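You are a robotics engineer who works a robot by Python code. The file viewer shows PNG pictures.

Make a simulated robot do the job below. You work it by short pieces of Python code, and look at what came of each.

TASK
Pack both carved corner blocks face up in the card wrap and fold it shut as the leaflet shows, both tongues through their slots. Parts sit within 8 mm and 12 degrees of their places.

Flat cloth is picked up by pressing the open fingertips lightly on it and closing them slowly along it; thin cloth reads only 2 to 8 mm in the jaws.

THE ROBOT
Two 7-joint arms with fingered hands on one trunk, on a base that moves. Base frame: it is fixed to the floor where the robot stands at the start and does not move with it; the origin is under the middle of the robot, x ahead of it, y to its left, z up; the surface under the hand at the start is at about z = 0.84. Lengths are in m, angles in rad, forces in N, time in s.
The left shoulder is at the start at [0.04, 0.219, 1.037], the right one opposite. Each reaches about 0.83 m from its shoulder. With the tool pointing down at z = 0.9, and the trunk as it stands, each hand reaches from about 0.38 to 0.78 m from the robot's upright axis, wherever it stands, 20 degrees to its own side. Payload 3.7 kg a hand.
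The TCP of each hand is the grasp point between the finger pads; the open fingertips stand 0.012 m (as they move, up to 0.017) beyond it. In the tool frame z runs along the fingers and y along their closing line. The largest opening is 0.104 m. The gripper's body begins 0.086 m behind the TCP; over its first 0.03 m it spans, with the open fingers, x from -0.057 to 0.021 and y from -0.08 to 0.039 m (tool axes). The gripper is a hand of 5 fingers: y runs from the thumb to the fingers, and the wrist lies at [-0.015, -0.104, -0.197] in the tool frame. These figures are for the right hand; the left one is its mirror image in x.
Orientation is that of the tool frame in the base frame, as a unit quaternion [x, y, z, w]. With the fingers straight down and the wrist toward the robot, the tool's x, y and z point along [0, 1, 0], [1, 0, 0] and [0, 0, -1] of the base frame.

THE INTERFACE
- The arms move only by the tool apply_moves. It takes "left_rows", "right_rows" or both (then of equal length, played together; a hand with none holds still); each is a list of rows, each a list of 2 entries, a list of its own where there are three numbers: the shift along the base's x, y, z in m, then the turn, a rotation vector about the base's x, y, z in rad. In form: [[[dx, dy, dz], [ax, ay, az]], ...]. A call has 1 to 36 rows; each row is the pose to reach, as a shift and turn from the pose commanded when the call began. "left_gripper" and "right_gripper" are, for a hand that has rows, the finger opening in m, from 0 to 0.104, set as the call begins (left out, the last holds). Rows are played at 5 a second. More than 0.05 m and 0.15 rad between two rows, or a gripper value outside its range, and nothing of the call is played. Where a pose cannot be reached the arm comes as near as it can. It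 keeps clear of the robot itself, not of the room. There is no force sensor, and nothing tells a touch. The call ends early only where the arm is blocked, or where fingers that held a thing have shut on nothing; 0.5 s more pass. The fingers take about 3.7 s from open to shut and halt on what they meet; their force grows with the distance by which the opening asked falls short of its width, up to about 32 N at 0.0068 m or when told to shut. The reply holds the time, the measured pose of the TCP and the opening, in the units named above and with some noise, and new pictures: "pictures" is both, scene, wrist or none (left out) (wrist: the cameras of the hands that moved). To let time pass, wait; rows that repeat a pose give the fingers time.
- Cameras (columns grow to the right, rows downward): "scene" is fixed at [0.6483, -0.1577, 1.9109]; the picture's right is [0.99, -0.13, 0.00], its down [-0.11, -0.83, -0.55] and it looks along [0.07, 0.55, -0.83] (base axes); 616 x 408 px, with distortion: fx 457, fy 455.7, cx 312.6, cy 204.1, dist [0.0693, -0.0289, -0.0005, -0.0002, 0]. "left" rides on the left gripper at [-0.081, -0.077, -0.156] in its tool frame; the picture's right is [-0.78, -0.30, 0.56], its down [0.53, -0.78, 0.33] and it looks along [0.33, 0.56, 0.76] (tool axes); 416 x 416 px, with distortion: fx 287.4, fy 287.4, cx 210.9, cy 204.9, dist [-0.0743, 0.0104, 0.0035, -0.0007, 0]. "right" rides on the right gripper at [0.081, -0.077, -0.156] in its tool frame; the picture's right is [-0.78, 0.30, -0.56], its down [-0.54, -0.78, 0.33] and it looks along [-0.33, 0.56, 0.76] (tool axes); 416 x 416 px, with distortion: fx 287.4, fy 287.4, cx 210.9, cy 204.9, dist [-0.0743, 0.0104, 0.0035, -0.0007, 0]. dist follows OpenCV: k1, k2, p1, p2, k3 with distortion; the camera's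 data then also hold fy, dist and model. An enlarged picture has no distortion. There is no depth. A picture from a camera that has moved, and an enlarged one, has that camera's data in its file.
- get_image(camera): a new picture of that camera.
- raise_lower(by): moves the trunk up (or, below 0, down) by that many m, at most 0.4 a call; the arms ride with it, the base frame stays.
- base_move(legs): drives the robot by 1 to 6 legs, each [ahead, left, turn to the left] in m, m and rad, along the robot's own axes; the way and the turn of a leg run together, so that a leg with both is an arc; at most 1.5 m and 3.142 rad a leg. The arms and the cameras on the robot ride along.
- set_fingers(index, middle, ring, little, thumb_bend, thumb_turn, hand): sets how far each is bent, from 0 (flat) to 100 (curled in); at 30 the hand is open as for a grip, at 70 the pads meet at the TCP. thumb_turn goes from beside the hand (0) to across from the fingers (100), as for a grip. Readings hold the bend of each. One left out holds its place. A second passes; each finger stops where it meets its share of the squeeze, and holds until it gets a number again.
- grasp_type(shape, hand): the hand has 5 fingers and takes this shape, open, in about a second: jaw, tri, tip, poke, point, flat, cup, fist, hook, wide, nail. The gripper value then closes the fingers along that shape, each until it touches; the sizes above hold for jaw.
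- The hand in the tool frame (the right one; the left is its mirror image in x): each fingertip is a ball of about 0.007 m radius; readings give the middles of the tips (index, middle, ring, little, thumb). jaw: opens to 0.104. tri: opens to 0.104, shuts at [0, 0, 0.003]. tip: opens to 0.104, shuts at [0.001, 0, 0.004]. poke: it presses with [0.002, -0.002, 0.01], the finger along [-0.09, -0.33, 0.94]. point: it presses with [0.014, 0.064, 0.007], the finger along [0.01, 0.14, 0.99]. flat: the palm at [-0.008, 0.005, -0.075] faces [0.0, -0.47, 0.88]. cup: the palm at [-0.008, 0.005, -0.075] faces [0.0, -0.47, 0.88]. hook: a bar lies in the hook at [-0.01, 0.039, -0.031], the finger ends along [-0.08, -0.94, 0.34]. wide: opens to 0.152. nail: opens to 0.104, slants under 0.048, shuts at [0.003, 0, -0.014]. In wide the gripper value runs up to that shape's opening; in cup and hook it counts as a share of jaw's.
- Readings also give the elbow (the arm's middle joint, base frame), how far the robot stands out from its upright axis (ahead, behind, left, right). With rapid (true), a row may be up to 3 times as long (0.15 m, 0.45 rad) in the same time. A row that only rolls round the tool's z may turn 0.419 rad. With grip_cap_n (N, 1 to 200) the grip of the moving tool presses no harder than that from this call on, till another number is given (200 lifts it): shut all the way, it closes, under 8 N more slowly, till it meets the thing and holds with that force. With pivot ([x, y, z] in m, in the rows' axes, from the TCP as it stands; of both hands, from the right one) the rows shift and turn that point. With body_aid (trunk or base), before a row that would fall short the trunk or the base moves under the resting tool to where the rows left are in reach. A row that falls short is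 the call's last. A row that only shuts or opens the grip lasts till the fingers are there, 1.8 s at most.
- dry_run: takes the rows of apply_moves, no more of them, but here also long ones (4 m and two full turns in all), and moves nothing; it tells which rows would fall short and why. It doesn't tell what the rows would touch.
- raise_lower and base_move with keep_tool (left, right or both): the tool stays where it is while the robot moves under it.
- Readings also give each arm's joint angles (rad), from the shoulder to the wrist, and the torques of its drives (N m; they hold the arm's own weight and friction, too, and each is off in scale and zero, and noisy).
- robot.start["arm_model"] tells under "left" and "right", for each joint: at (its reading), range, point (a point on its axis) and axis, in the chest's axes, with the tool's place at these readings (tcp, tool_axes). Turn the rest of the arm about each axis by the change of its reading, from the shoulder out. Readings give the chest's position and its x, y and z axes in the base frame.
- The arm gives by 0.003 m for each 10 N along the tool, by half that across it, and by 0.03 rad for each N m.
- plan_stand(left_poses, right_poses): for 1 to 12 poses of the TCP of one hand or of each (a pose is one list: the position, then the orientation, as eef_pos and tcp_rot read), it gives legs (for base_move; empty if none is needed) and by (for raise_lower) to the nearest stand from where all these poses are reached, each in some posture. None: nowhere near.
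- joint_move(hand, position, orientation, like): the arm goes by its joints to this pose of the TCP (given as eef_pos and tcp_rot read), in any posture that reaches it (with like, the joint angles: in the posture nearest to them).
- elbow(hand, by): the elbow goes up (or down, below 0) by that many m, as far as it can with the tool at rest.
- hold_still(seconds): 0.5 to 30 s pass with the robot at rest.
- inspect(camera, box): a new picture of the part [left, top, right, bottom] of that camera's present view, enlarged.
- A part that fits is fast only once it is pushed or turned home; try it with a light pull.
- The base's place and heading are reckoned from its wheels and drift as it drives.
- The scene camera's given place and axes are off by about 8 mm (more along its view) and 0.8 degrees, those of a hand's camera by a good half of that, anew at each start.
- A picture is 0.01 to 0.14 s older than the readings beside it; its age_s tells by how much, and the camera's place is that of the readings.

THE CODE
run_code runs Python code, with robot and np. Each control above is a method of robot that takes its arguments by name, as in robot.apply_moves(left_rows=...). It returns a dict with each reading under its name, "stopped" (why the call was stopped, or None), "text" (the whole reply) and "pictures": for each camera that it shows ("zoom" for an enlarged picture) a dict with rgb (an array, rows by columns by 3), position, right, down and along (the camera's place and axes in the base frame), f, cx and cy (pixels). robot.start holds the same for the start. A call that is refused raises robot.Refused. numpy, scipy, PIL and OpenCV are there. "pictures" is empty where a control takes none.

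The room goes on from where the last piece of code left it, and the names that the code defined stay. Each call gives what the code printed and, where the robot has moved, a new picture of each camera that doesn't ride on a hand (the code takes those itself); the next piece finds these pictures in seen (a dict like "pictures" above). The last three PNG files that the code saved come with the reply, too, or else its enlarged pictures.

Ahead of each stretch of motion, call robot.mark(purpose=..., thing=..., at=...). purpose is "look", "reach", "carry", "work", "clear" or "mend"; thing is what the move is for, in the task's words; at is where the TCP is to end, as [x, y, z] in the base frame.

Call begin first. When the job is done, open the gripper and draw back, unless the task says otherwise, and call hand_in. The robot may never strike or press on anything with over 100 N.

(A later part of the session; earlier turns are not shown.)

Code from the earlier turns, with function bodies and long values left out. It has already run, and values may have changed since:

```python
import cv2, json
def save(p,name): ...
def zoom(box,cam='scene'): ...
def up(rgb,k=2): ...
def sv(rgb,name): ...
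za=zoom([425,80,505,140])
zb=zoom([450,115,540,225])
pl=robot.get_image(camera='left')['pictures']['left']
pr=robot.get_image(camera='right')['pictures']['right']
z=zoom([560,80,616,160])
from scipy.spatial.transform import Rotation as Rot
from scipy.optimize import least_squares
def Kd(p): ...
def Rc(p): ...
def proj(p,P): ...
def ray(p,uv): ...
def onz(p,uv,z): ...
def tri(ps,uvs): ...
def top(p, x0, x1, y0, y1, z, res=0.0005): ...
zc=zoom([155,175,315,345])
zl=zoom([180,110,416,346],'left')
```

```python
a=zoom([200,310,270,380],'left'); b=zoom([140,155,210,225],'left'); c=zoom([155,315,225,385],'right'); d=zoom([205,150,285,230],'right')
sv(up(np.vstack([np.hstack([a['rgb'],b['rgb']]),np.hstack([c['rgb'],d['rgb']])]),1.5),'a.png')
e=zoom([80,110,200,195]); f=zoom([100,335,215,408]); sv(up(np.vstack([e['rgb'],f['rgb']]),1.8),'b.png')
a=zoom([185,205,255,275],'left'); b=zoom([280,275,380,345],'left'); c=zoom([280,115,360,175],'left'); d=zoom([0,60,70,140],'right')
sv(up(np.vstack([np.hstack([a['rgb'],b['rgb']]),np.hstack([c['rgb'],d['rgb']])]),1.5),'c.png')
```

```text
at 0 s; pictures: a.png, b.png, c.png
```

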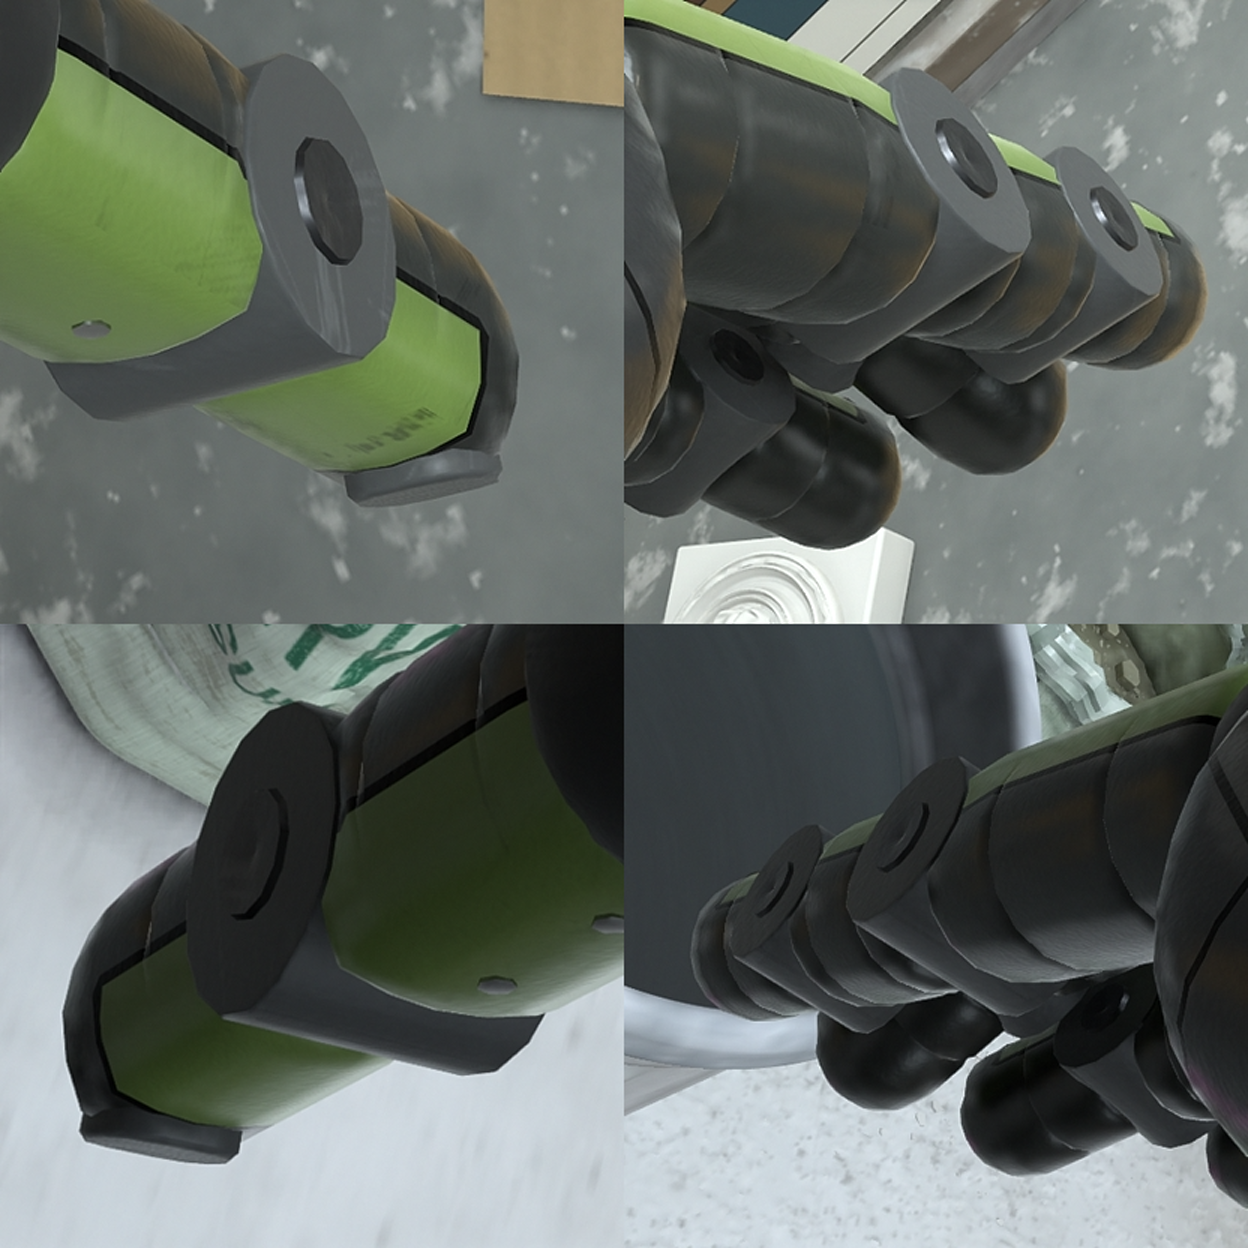

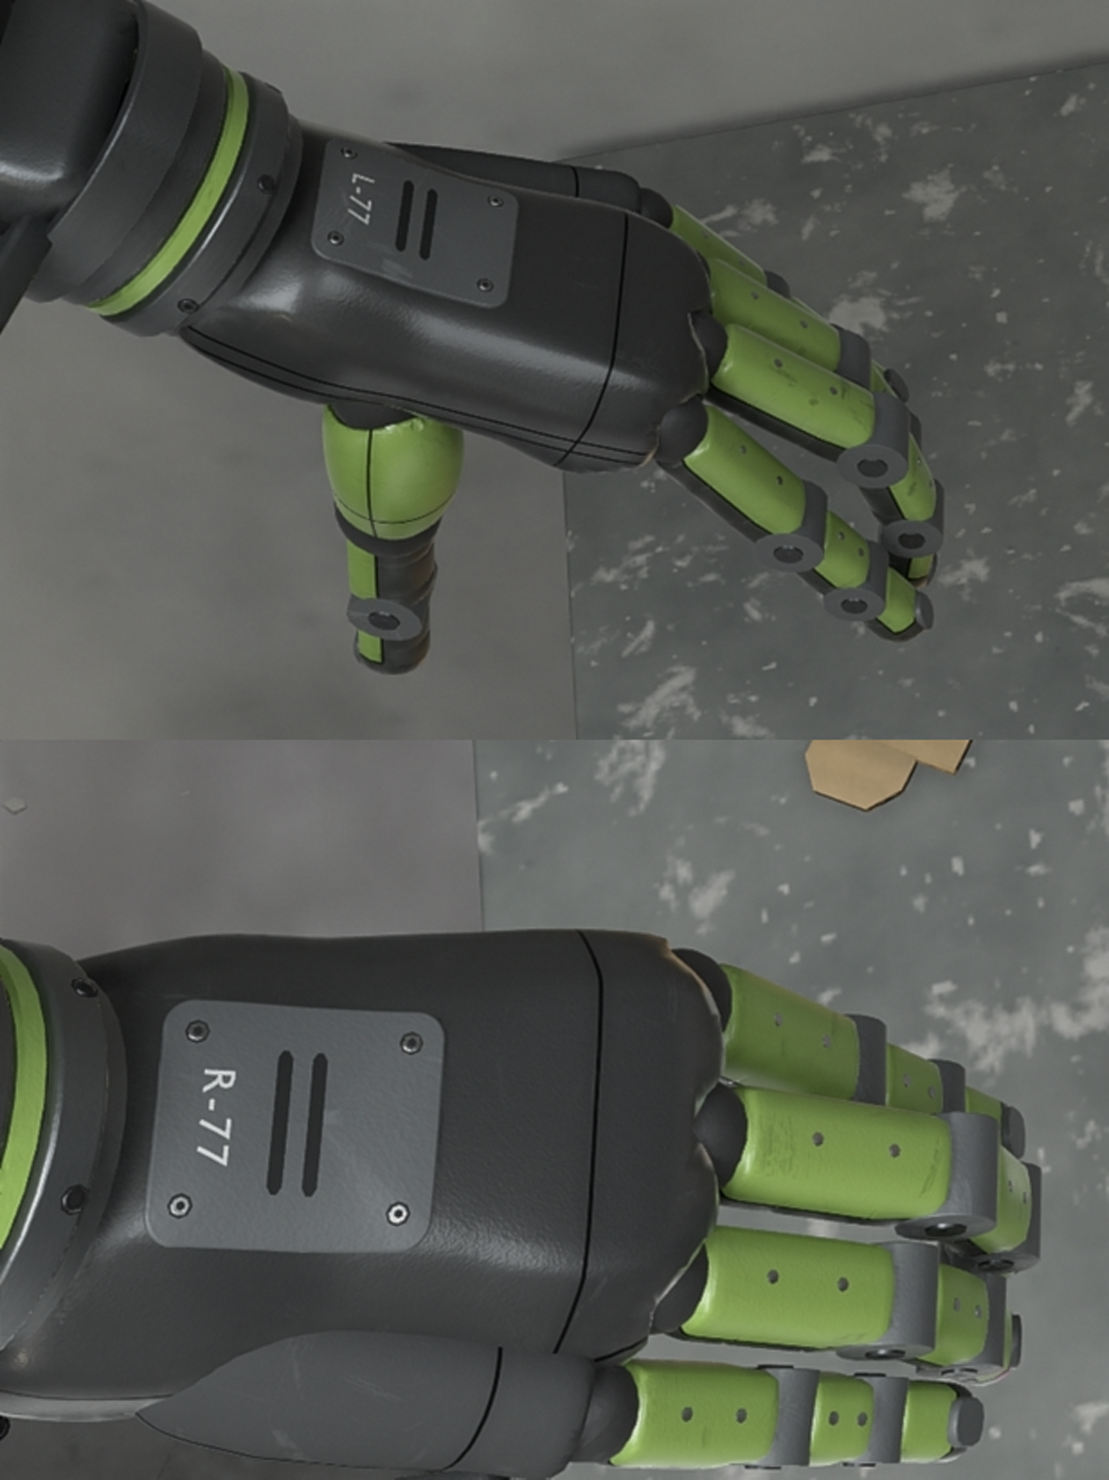

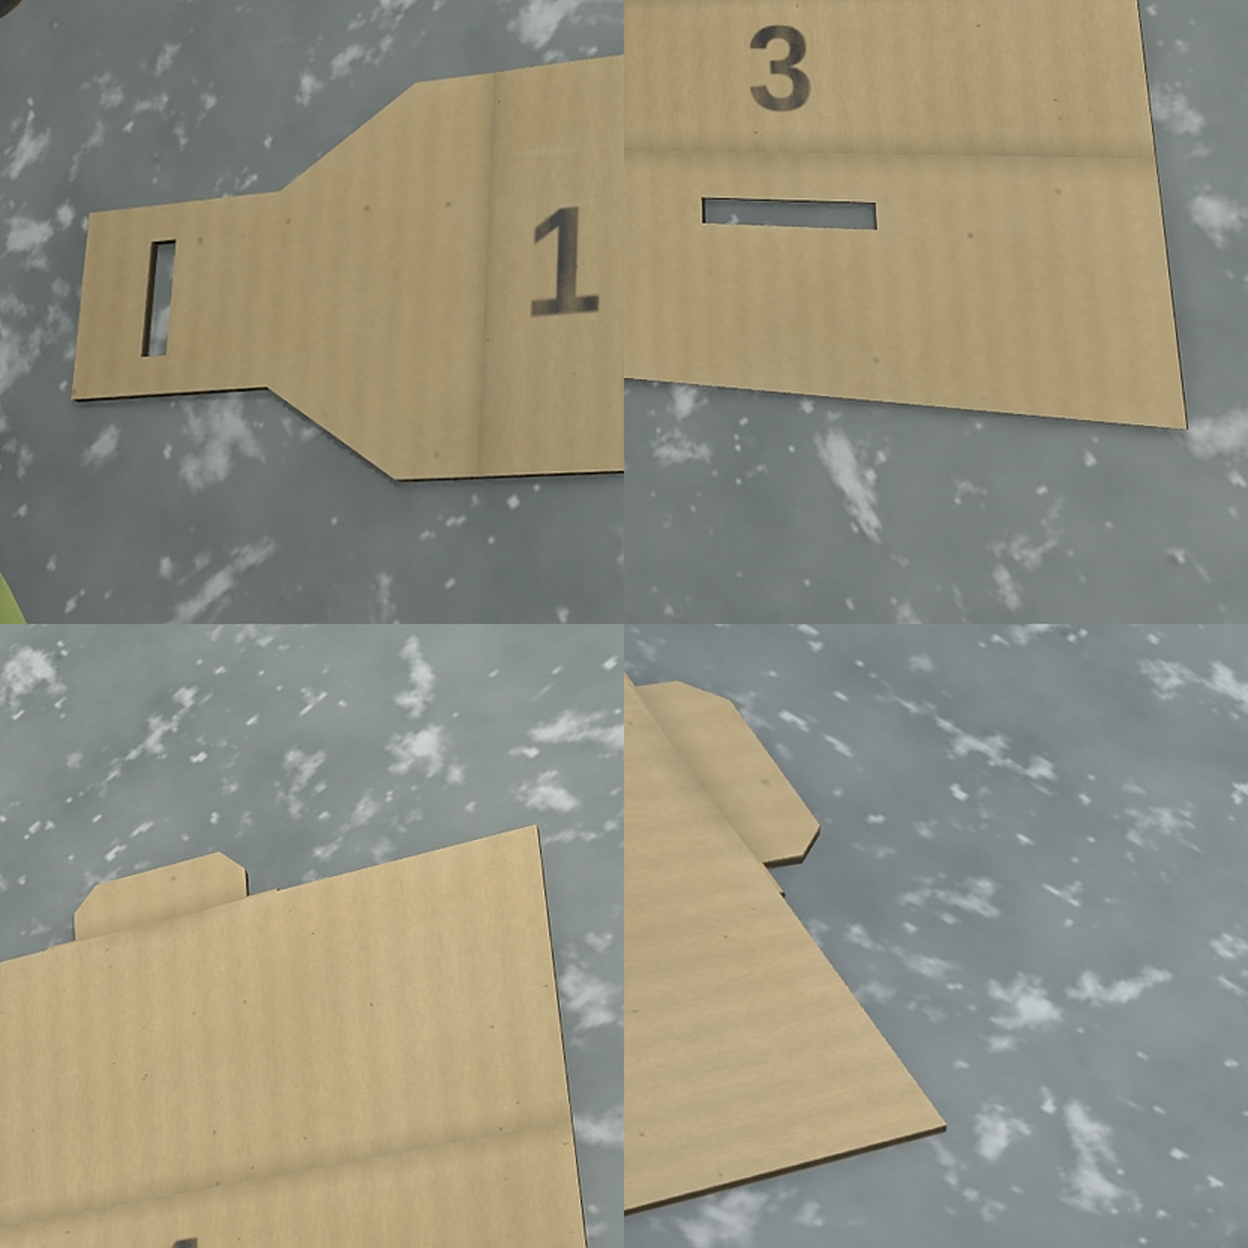

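```python
for i in range(3):
    r=robot.get_image(camera='left'); p=r['pictures']['left']; print(p['position'],p['along'],r.get('left_eef_pos'),r.get('left_tcp_rot'))
print(r.keys()); print(r['text'])
def zoom(box,cam='scene'):
    p=robot.inspect(camera=cam,box=[float(b) for b in box])['pictures']['zoom']; p['cam']=cam; return p
def img(cam):
    p=robot.get_image(camera=cam)['pictures'][cam]; p['cam']=cam; return p
import time
t=time.time()
ST=[zoom([x,y,x+105,y+70]) for x in (150,240,310) for y in (120,180,240,300,338)]
LT=[zoom([x,y,x+140,y+140],'left') for x in (140,276) for y in (20,140,276)]
RT=[zoom([x,y,x+140,y+140],'right') for x in (0,70) for y in (20,140,240)]
print(time.time()-t)
```

```text
[0.3064 0.3584 1.3163] [ 0.5556  0.333  -0.7618] None None
[0.3064 0.3584 1.3163] [ 0.5556  0.333  -0.7618] None None
[0.3064 0.3584 1.3163] [ 0.5556  0.333  -0.7618] None None
dict_keys(['stopped', 'text', 'taken', 'pictures'])
taken
7.335481643676758
at 0 s; pictures: 053_zoom.png, 054_zoom.png, 055_zoom.png
```

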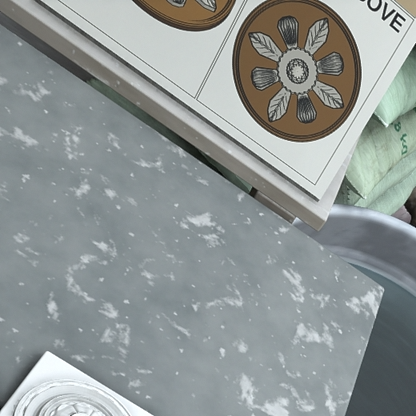

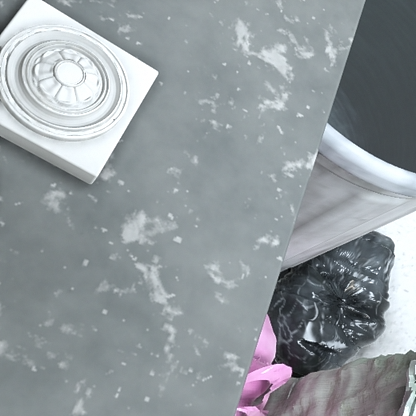

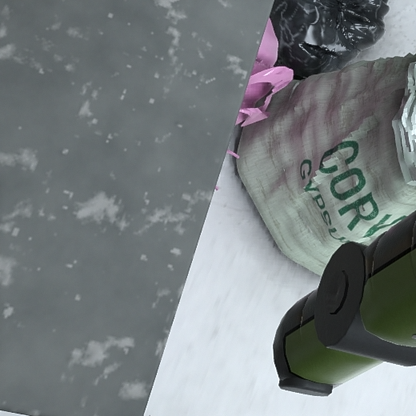

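```python
def mosaic(tiles,P):
    sh=P.shape[:2]; out=np.zeros(sh+(3,),np.uint8); best=np.zeros(sh)
    for p in tiles:
        uv=proj(p,P.reshape(-1,3)).astype(np.float32); h,w=p['rgb'].shape[:2]
        m=np.minimum(np.minimum(uv[:,0],w-1-uv[:,0]),np.minimum(uv[:,1],h-1-uv[:,1])).reshape(sh)
        m[((P-p['position'])@p['along'])<=0]=-1
        im=cv2.remap(p['rgb'],uv[:,0].reshape(sh),uv[:,1].reshape(sh),cv2.INTER_CUBIC)
        k=m>best; out[k]=im[k]; best[k]=m[k]
    return out
res=.0005
xs=np.arange(.92,.26,-res); ys=np.arange(.9,0.0,-res); X,Y=np.meshgrid(xs,ys,indexing='ij'); G=np.dstack([X,Y,np.full(X.shape,.84)])
MS,ML,MR=mosaic(ST,G),mosaic(LT,G),mosaic(RT,G)
def hp(m):
    g=cv2.cvtColor(m,cv2.COLOR_RGB2GRAY).astype(np.float32); return cv2.GaussianBlur(g,(0,0),1.2)-cv2.GaussianBlur(g,(0,0),8)
def match(A,B,step=40,h=24,s=40):
    a,b=hp(A),hp(B); out=[]
    for i in range(h+s,A.shape[0]-h-s,step):
        for j in range(h+s,A.shape[1]-h-s,step):
            pa=A[i-h-6:i+h+6,j-h-6:j+h+6].astype(int)
            if pa.min()<40 or (pa[...,0]-pa[...,2]).max()>25: continue
            c=cv2.matchTemplate(b[i-h-s:i+h+s,j-h-s:j+h+s],a[i-h:i+h,j-h:j+h],cv2.TM_CCOEFF_NORMED)
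            k,l=np.unravel_index(c.argmax(),c.shape)
            if c.max()<.88 or min(k,l)==0 or max(k,l)==2*s: continue
            dk=.5*(c[k-1,l]-c[k+1,l])/(c[k-1,l]-2*c[k,l]+c[k+1,l]); dl=.5*(c[k,l-1]-c[k,l+1])/(c[k,l-1]-2*c[k,l]+c[k,l+1])
            out.append([i,j,i+k-s+dk,j+l-s+dl])
    return np.array(out)
mL,mR=match(MS,ML),match(MS,MR); print(len(mL),len(mR))
def g2w(ij): return np.c_[.92-ij[:,0]*res,.9-ij[:,1]*res,np.full(len(ij),.84)]
S0,L0,R0=ST[0],LT[0],RT[0]
def corr(p,c):
    q=dict(p); R=Rc(p); R2=Rot.from_rotvec(c[:3]).as_matrix().T@R
    q['right'],q['down'],q['along']=R2; q['position']=p['position']+c[3:]@R; return q
uS1,uL=proj(S0,g2w(mL[:,:2])),proj(L0,g2w(mL[:,2:])); uS2,uR=proj(S0,g2w(mR[:,:2])),proj(R0,g2w(mR[:,2:]))
def f(x):
    s,l,r_=corr(S0,x[:6]),corr(L0,x[6:12]),corr(R0,x[12:18]); z=x[18]
    e=np.r_[(onz(s,uS1,z)-onz(l,uL,z))[:,:2].ravel(),(onz(s,uS2,z)-onz(r_,uR,z))[:,:2].ravel()]/.0003
    e=e/np.sqrt(1+e*e/4)
    return np.r_[e,x[:3]/.008,x[3:6]/[.005,.005,.008],x[6:9]/.005,x[9:12]/.003,x[12:15]/.005,x[15:18]/.003,(z-.84)/.01]
sol=least_squares(f,np.r_[np.zeros(18),.84],x_scale=.001); print(sol.x[:18].reshape(3,6),sol.x[18], np.median(abs(sol.fun[:-19]))*.3)
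print(np.sqrt(np.diag(np.linalg.inv(sol.jac.T@sol.jac))))
sv(MS[::1,::1],'a.png')
```

```text
366 235
[[-0.001  -0.0109 -0.0018 -0.0008 -0.0041  0.0018]
 [-0.0018  0.0011  0.0001  0.0024 -0.0001 -0.0004]
 [ 0.0061  0.007   0.0058 -0.0003 -0.0011  0.0003]] 0.8455035805655511 0.05779821506925295
[0.0004 0.0017 0.0025 0.0032 0.0022 0.0056 0.0017 0.001  0.0023 0.0021 0.0022 0.002  0.0017 0.0011 0.0023 0.002  0.0021 0.002  0.0041]
at 0 s; pictures: a.png
```

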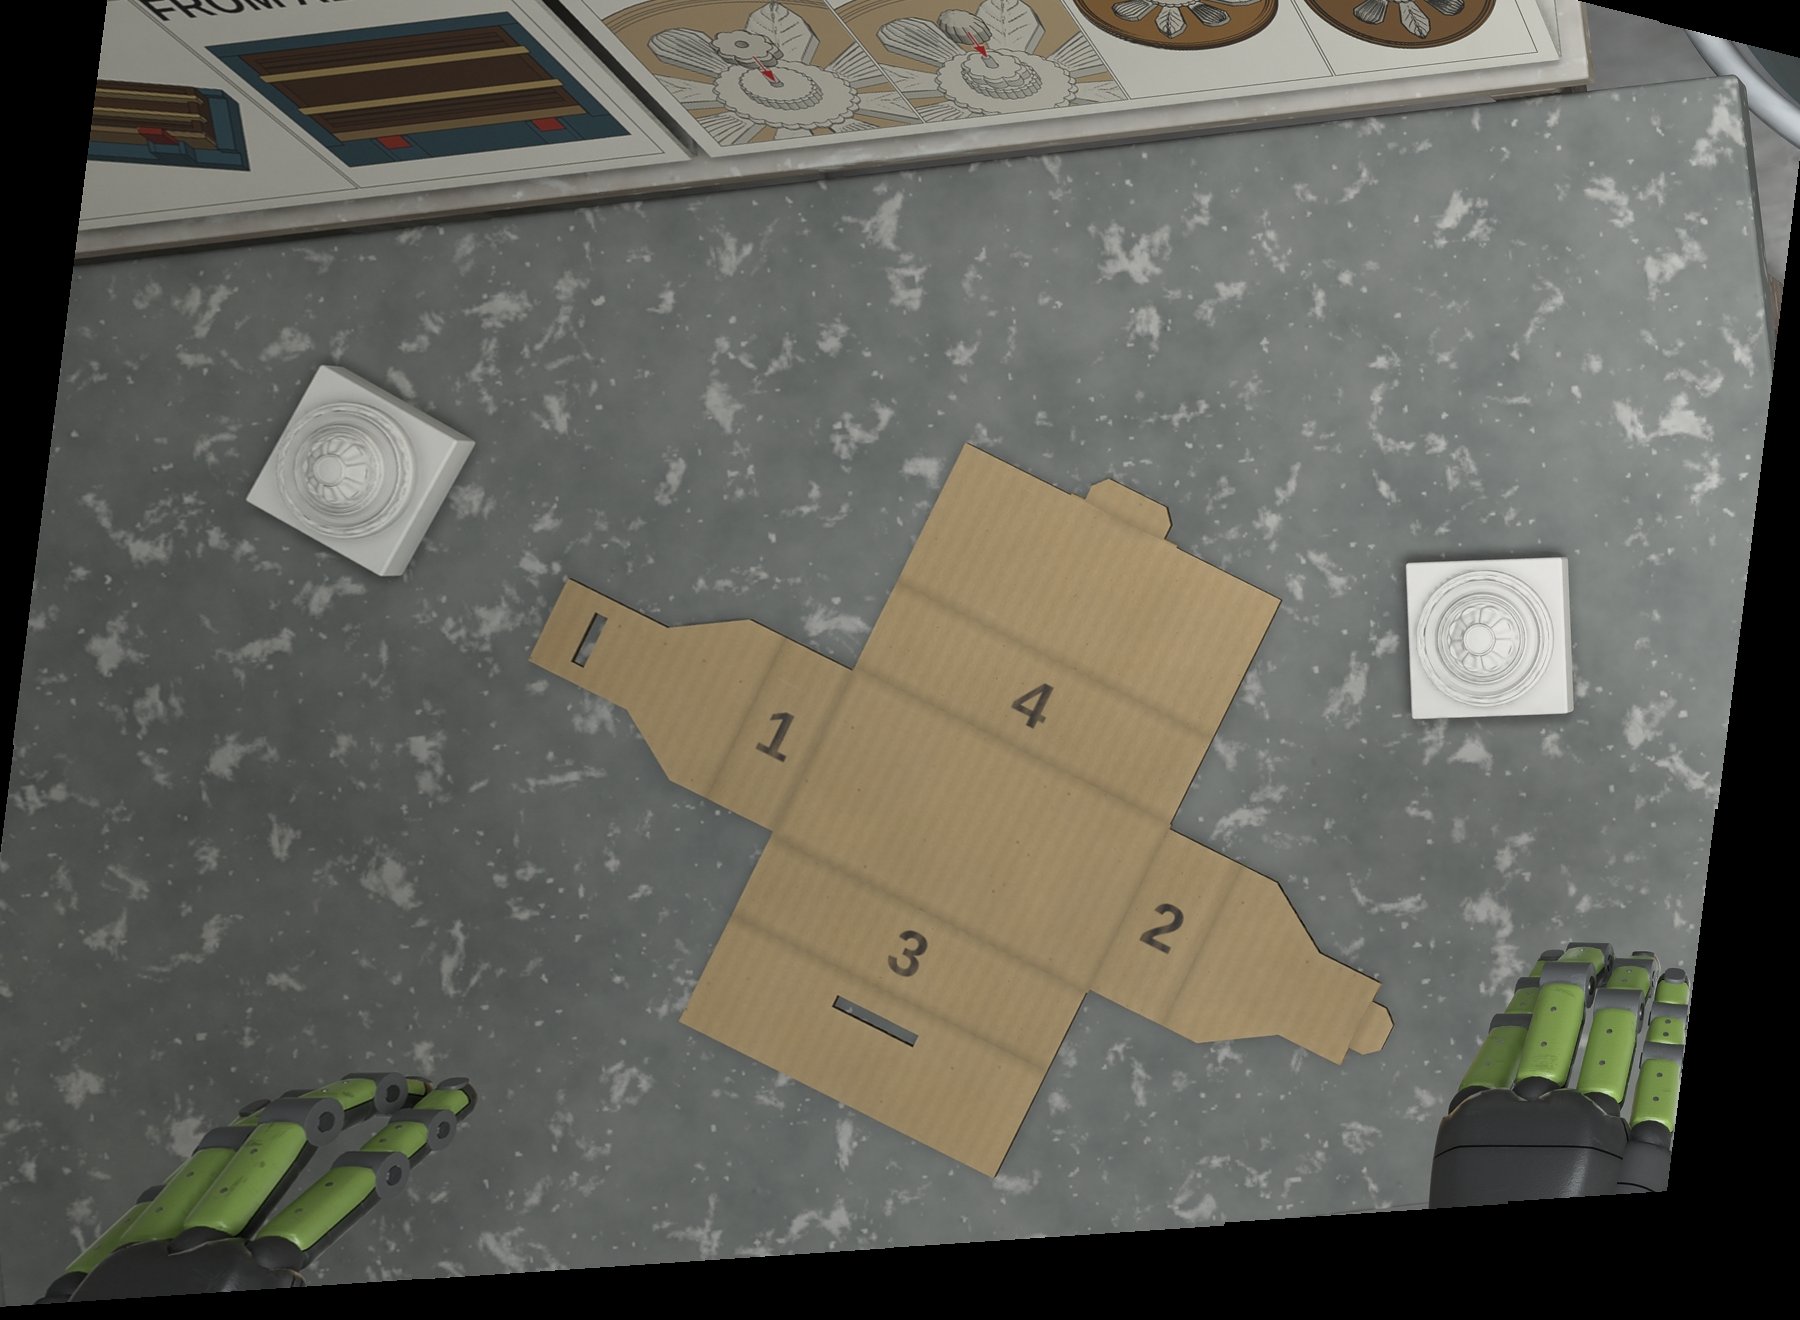

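```python
CAL={'scene':sol.x[:6].copy(),'left':sol.x[6:12].copy(),'right':sol.x[12:18].copy()}; ZT=sol.x[18]
def fx(p): return corr(p,CAL[p['cam']])
def fxs(ps): return [fx(p) for p in ps]
# corners of the base from mosaic px
def m2w(px,z):
    px=np.array(px,float); return onz(fx(S0),proj(S0,g2w(px[:,::-1])),z)
c4=m2w([[853,668],[773,831],[1170,829],[1089,992]],ZT+.002); print(c4)
C=c4.mean(0); C[2]=ZT; d=(c4[0]+c4[1]-c4[2]-c4[3]); TH=np.arctan2(d[1],d[0])-np.pi/2; print(C,np.degrees(TH))
def cR(): return Rot.from_rotvec([0,0,TH]).as_matrix()
def c2w(p): return C+np.array(p,float)@cR().T
def w2c(p): return (np.array(p,float)-C)@cR()
def cgrid(x0,x1,y0,y1,z,res):
    X,Y=np.meshgrid(np.arange(x1,x0,-res),np.arange(y1,y0,-res),indexing='ij'); return c2w(np.dstack([X,Y,np.full(X.shape,z)]))
def ctop(tiles,x0,x1,y0,y1,z,res=.00025,grid=.01):
    m=mosaic(fxs(tiles),cgrid(x0,x1,y0,y1,z,res)); 
    if grid:
        for x in np.arange(np.ceil(x0/grid),np.floor(x1/grid)+1)*grid:
            i=int(round((x1-x)/res)); cv2.putText(m,'%d'%round(x*1000),(0,i+4),0,.4,(255,255,0),1)
            for y in np.arange(np.ceil(y0/grid),np.floor(y1/grid)+1)*grid:
                j=int(round((y1-y)/res)); cv2.circle(m,(j,i),1,(255,0,0),-1)
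        for y in np.arange(np.ceil(y0/grid),np.floor(y1/grid)+1)*grid:
            j=int(round((y1-y)/res)); cv2.putText(m,'%d'%round(y*1000),(j-12,12),0,.35,(255,255,0),1)
    return m
A=ctop(ST,-.16,.2,-.25,.25,.002,.0003,.02); B=ctop(LT,-.16,.2,-.25,.25,.002,.0003,.02)
sv(A,'a.png'); sv(B,'b.png')
```

```text
[[0.5727 0.4738 0.8475]
 [0.4913 0.5134 0.8475]
 [0.4937 0.3159 0.8475]
 [0.4122 0.3559 0.8475]]
[0.4925 0.4147 0.8455] -26.610551275492945
at 0 s; pictures: a.png, b.png
```

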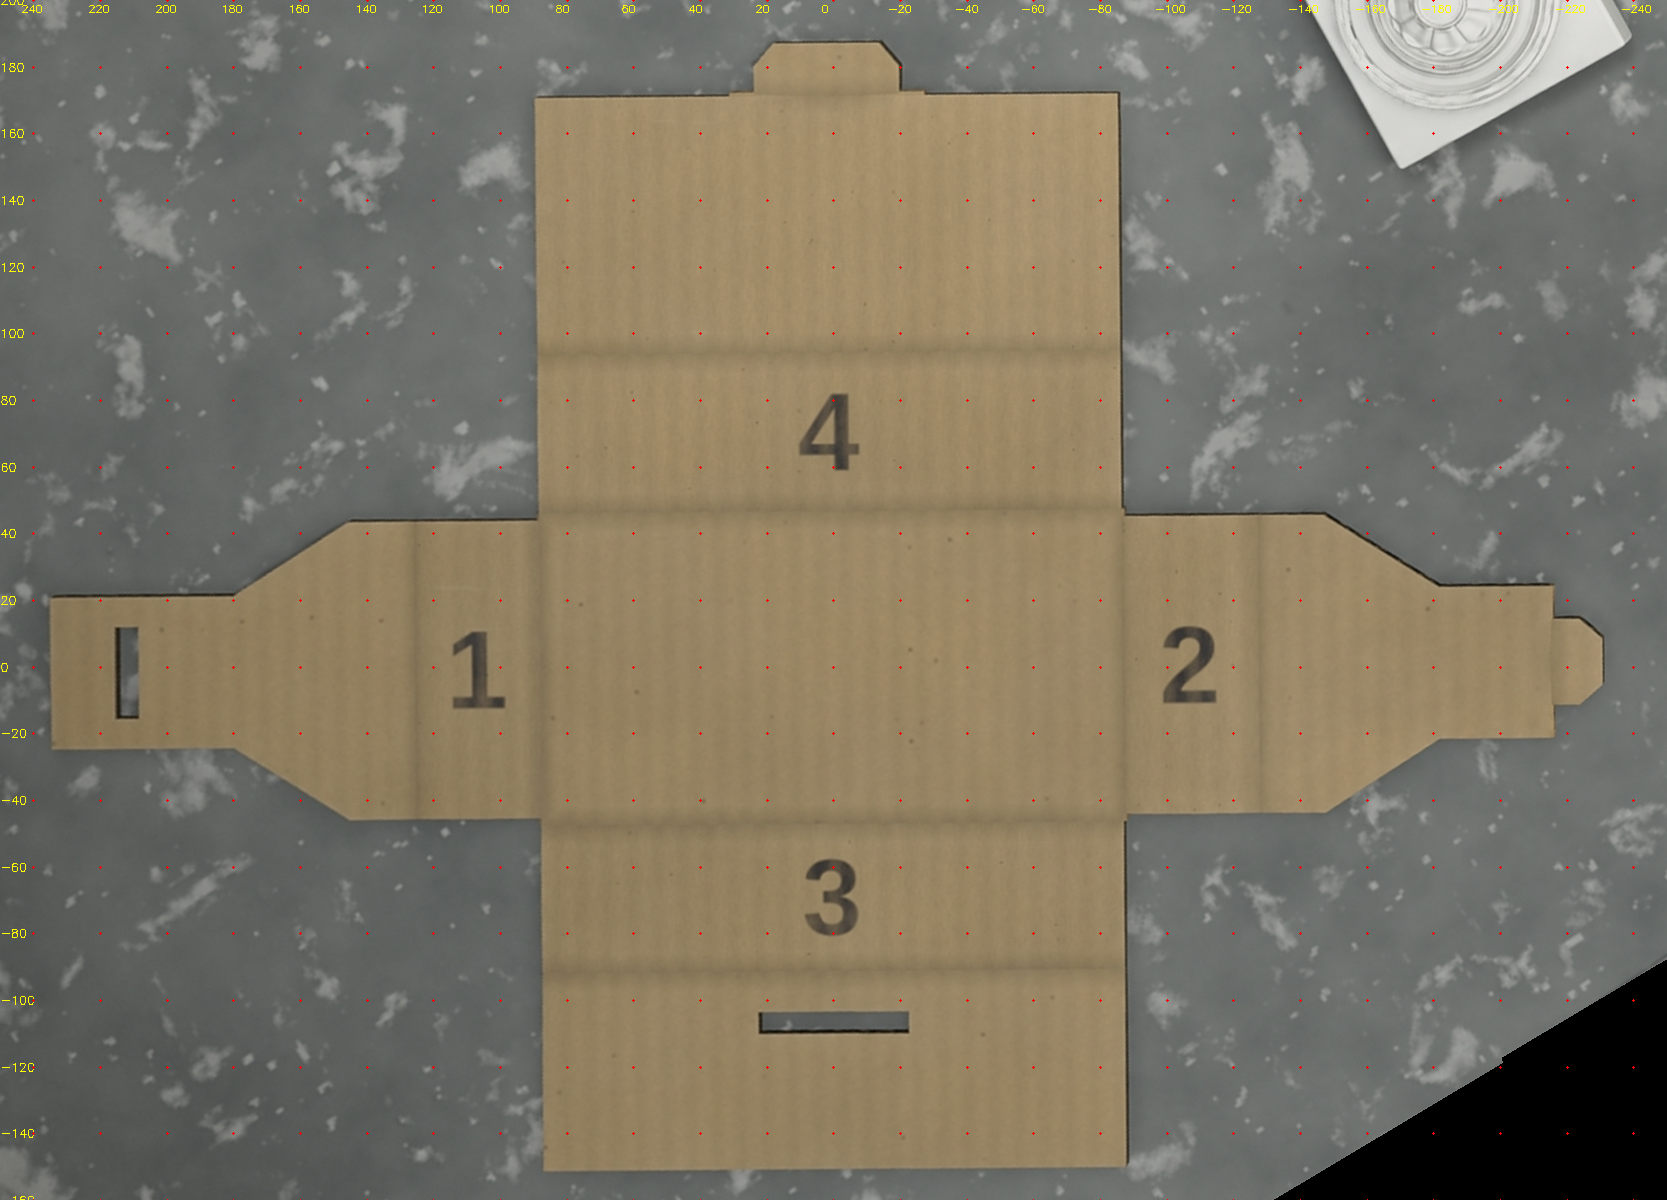

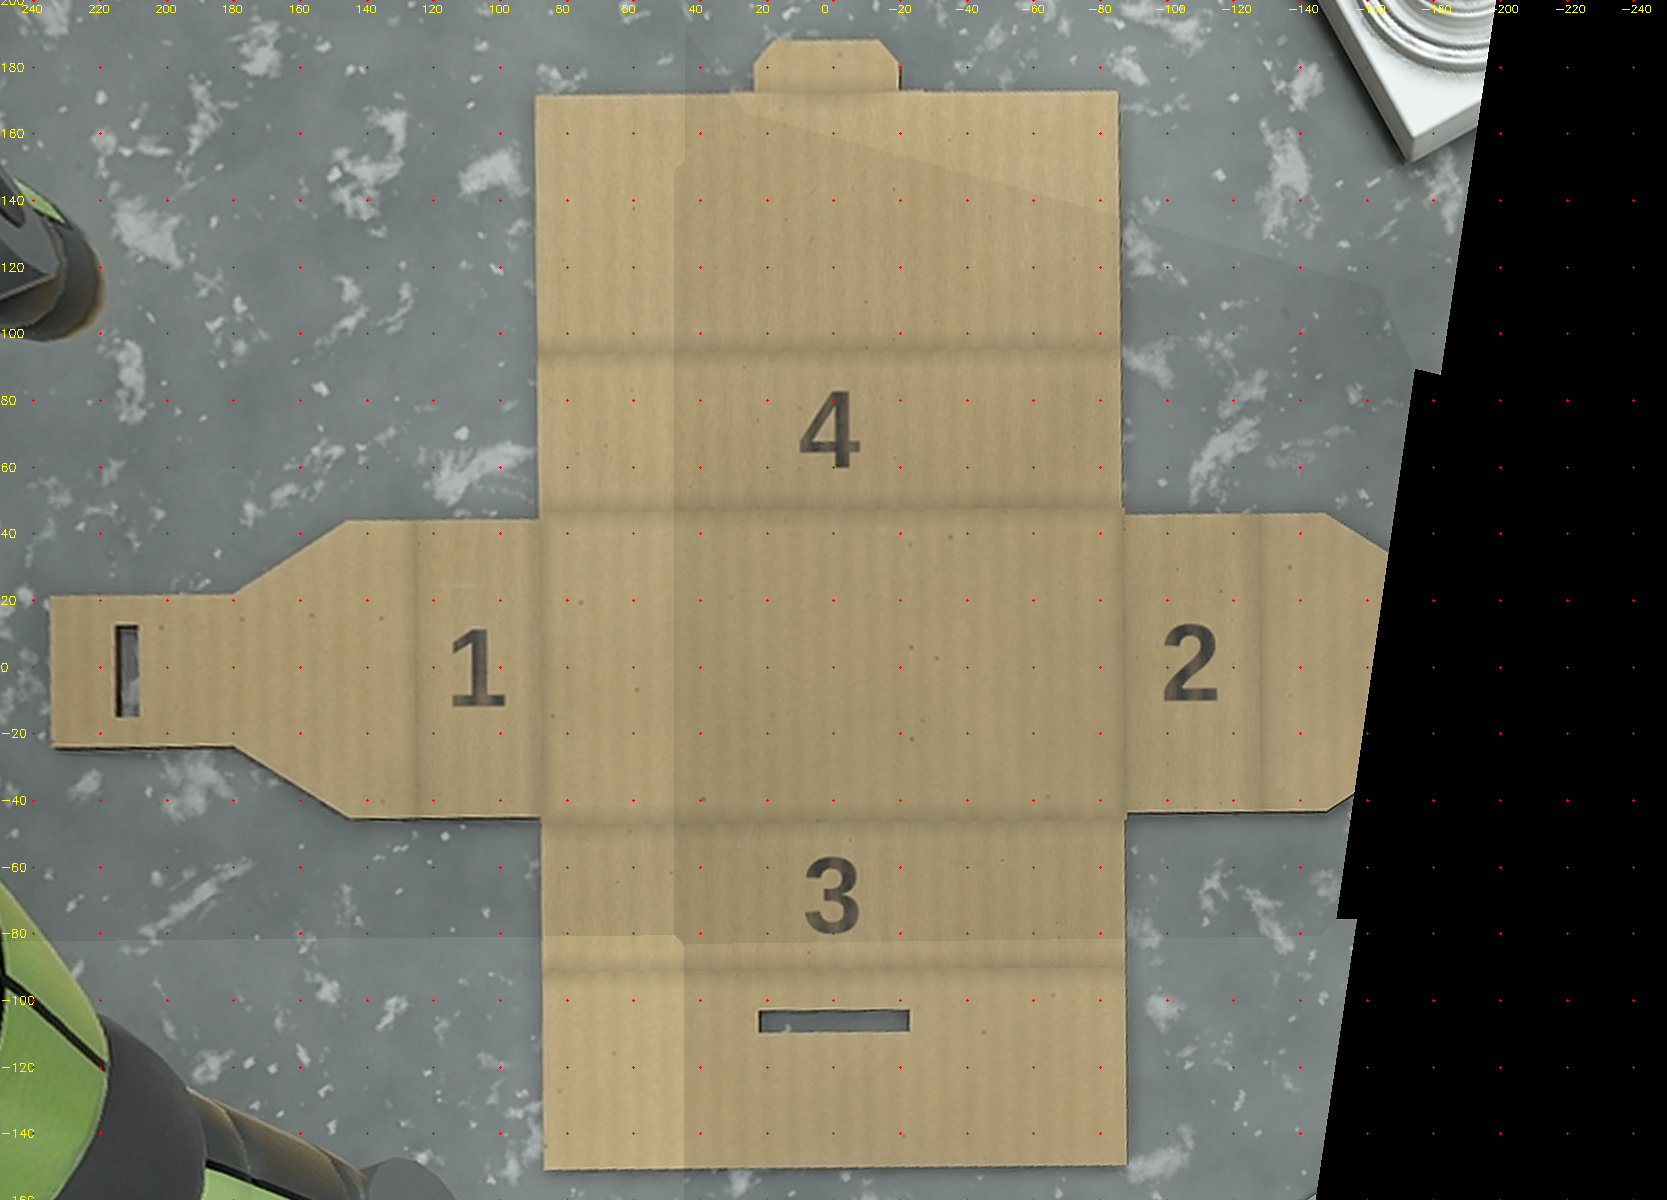

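```python
TH+=np.radians(0.38)
s=fx(img('scene'))
print('table corners',onz(s,[[141,128],[310,98],[150,345],[400,385]],ZT))
z=zoom([0,0,330,220]); sv(up(np.clip(z['rgb']*1.6,0,255).astype(np.uint8)),'a.png')
zA=zoom([245,320,310,380]); zB=zoom([258,130,320,185]); zAr=zoom([45,130,130,215],'right')
sv(up(np.vstack([zA['rgb'],zB['rgb']])),'b.png'); sv(up(zAr['rgb'],3),'c.png')
print(onz(fx(img('right')),[[0,368],[35,374],[70,412]],0.25))
```

```text
table corners [[0.2262 0.8951 0.8455]
 [0.7641 0.9633 0.8455]
 [0.3052 0.2055 0.8455]
 [0.8565 0.0494 0.8455]]
[[ 0.2584  0.0884  0.25  ]
 [ 0.274  -0.0023  0.25  ]
 [ 0.2157 -0.1418  0.25  ]]
at 0 s; pictures: a.png, b.png, c.png
```

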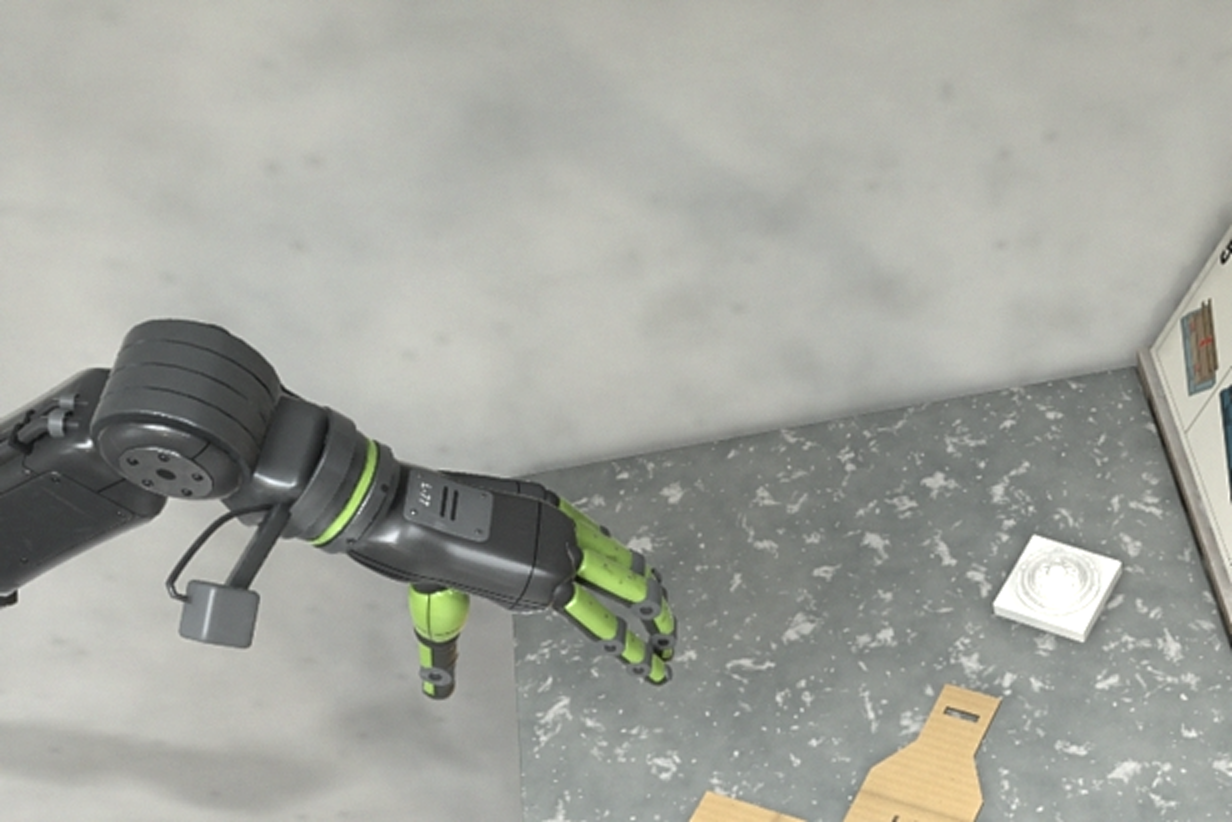

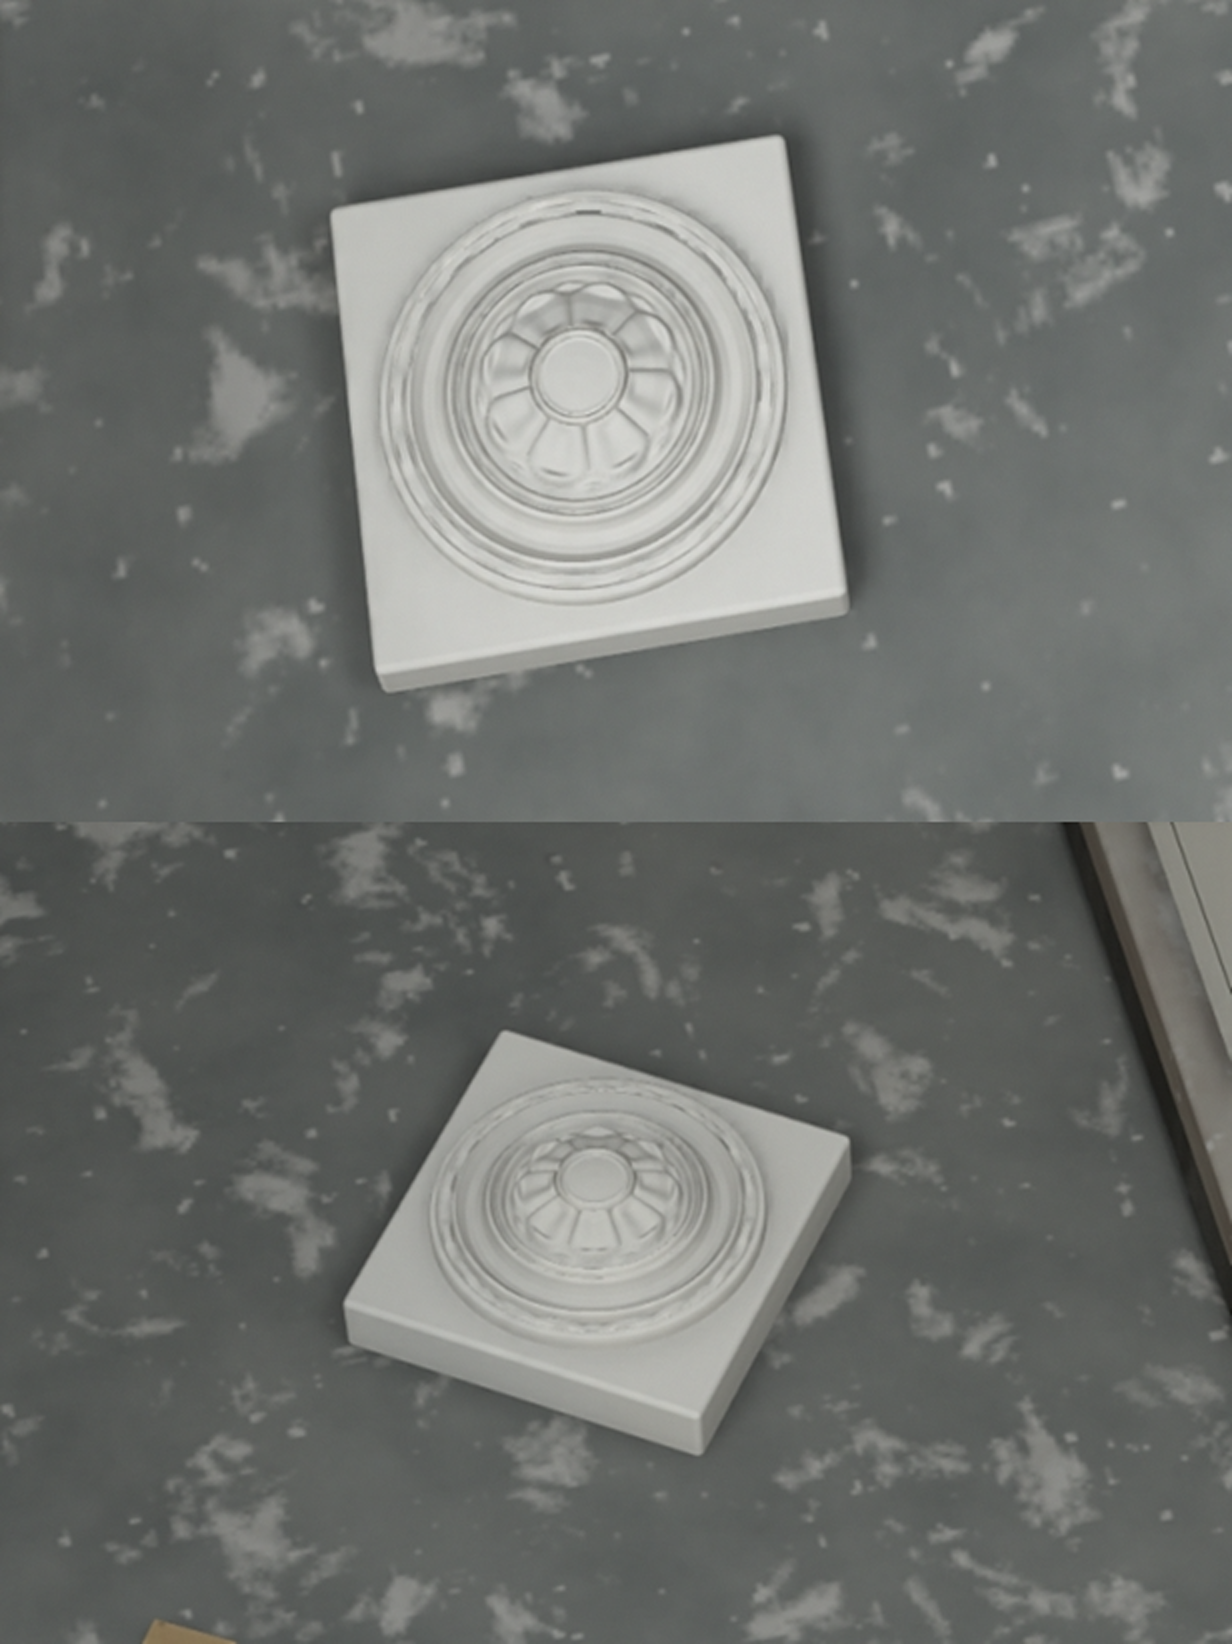

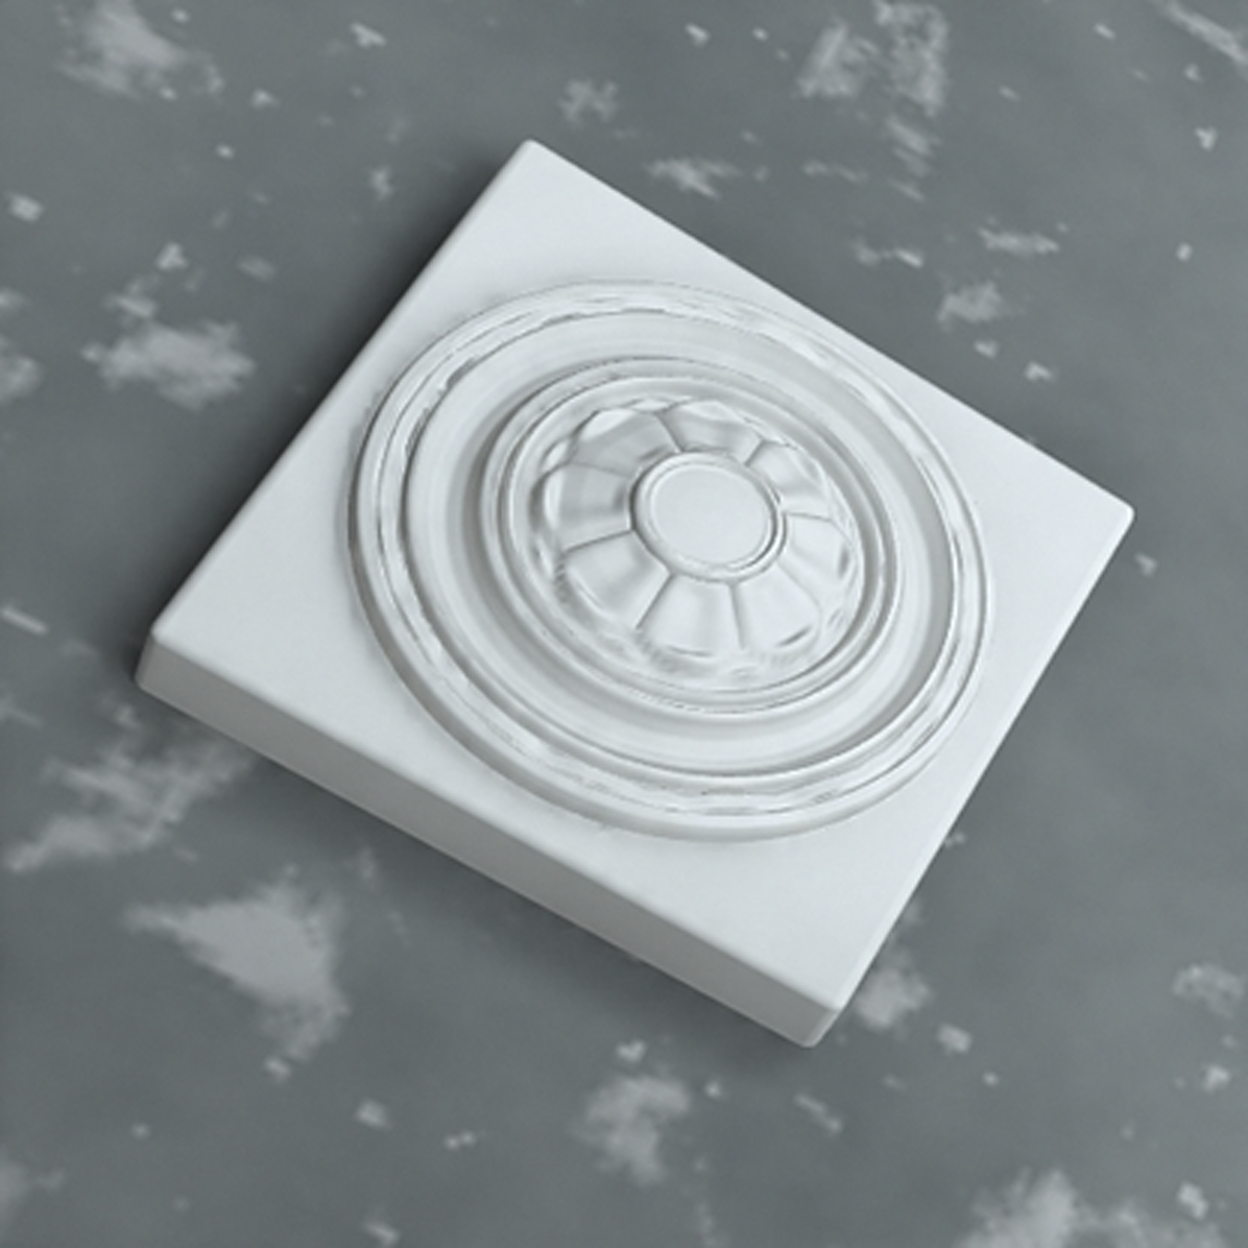

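```python
def px(u,k): return (np.array(u,float)+.5)/k-.5
for a,b in [((331,210),(152,636)),((782,134),(530,138)),((848,592),(1137,513)),((376,672),(838,1010)),((578,374),(708,512))]:
    X,e=tri([fx(zA),fx(zAr)],[px(a,2),px(b,3)]); print(X,X[2]-ZT,np.round(e,4))
hb=.0165
cA=onz(fx(zA),px([(331,210),(782,134),(848,592),(376,672)],2),ZT+hb)
cB=onz(fx(zB),px([(503,1029-822),(851,1138-822),(701,1414-822),(343,1303-822)],2),ZT+hb)
for c in (cA,cB):
    d=np.roll(c,-1,0)-c; print(c.mean(0),np.linalg.norm(d,axis=1),np.degrees(np.arctan2(d[:,1],d[:,0])))
print('wall foot',onz(fx(z),px([(0,720),(500,760)],2),0))
AM=robot.start['arm_model']
def fk(h,q,allp=False):
    m=AM[h]; R=np.eye(3); t=np.zeros(3); pts=[];axs=[]
    for i in range(7):
        a=np.array(m['axis'][i]); a=a/np.linalg.norm(a); p=np.array(m['point'][i])
        pts.append(R@p+t); axs.append(R@a)
        Ri=cv2.Rodrigues(a*(q[i]-m['at'][i]))[0]
        t=R@(p-Ri@p)+t; R=R@Ri
    P=R@np.array(m['tcp'])+t; T=R@np.array(m['tool_axes']).T
    return (P,T,np.array(pts),np.array(axs)) if allp else (P,T)
for h in ('left','right'):
    P,T,pts,axs=fk(h,AM[h]['at'],True); print(h,(pts-P)@T,axs@T, np.linalg.norm(np.diff(pts,axis=0),axis=1))
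```

```text
[0.5508 0.1919 0.8584] 0.012887638324195372 [0.0001 0.0001]
[0.627  0.1954 0.859 ] 0.013489955195611691 [0.0002 0.0002]
[0.6307 0.1192 0.8582] 0.012656111126983394 [0.0003 0.0003]
[0.5541 0.1161 0.8586] 0.013046709705533677 [0. 0.]
[0.5907 0.1559 0.8716] 0.026117923736859727 [0. 0.]
[0.5909 0.1548 0.862 ] [0.076  0.0761 0.0765 0.0757] [   2.7846  -87.179  -177.51     92.4786]
[0.6692 0.7118 0.862 ] [0.0763 0.0748 0.0762 0.076 ] [ -29.1777 -119.1379  151.6959   60.9477]
wall foot [[-0.7639  1.3624  0.    ]
 [-0.0807  1.2113  0.    ]]
left [[-0.2865 -0.3424  0.1246]
 [-0.218  -0.3423  0.1246]
 [-0.1355 -0.3498  0.0779]
 [ 0.0532 -0.3499 -0.041 ]
 [ 0.0527 -0.2726 -0.0975]
 [ 0.015  -0.1045 -0.1972]
 [ 0.015  -0.0714 -0.1533]] [[-1.     -0.0008 -0.0002]
 [-0.0007  0.9877 -0.1566]
 [-0.8677  0.0772  0.4911]
 [ 0.4535  0.5275  0.7184]
 [ 0.1896 -0.8447  0.5006]
 [-0.9816 -0.1524  0.1148]
 [ 0.     -0.6018 -0.7986]] [0.0685 0.0951 0.223  0.0958 0.1991 0.055 ]
right [[-0.1928 -0.3831  0.0881]
 [-0.2613 -0.3831  0.0879]
 [-0.2748 -0.304   0.0367]
 [-0.2873 -0.1203 -0.089 ]
 [-0.2026 -0.1039 -0.1308]
 [-0.0149 -0.1045 -0.1972]
 [-0.015  -0.0713 -0.1533]] [[-1.     -0.     -0.0014]
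 [-0.0012  0.5436  0.8394]
 [-0.1417  0.8308 -0.5382]
 [-0.2791 -0.5553 -0.7835]
 [ 0.9426 -0.0025 -0.334 ]
 [ 0.2065 -0.7814  0.5888]
 [ 0.      0.6018  0.7986]] [0.0685 0.0951 0.2229 0.0958 0.1991 0.055 ]
at 0 s; pictures: none, as the robot has not moved
```

```python
z=zoom([0,180,180,300]); g=z['rgb'].astype(float); sv(up(np.clip((g-60)*3,0,255).astype(np.uint8)),'a.png')
zr=zoom([0,300,130,416],'right'); sv(up(zr['rgb']),'b.png')
z3=zoom([330,330,450,408]); sv(up(z3['rgb']),'c.png')
```

```text
at 0 s; pictures: a.png, b.png, c.png
```

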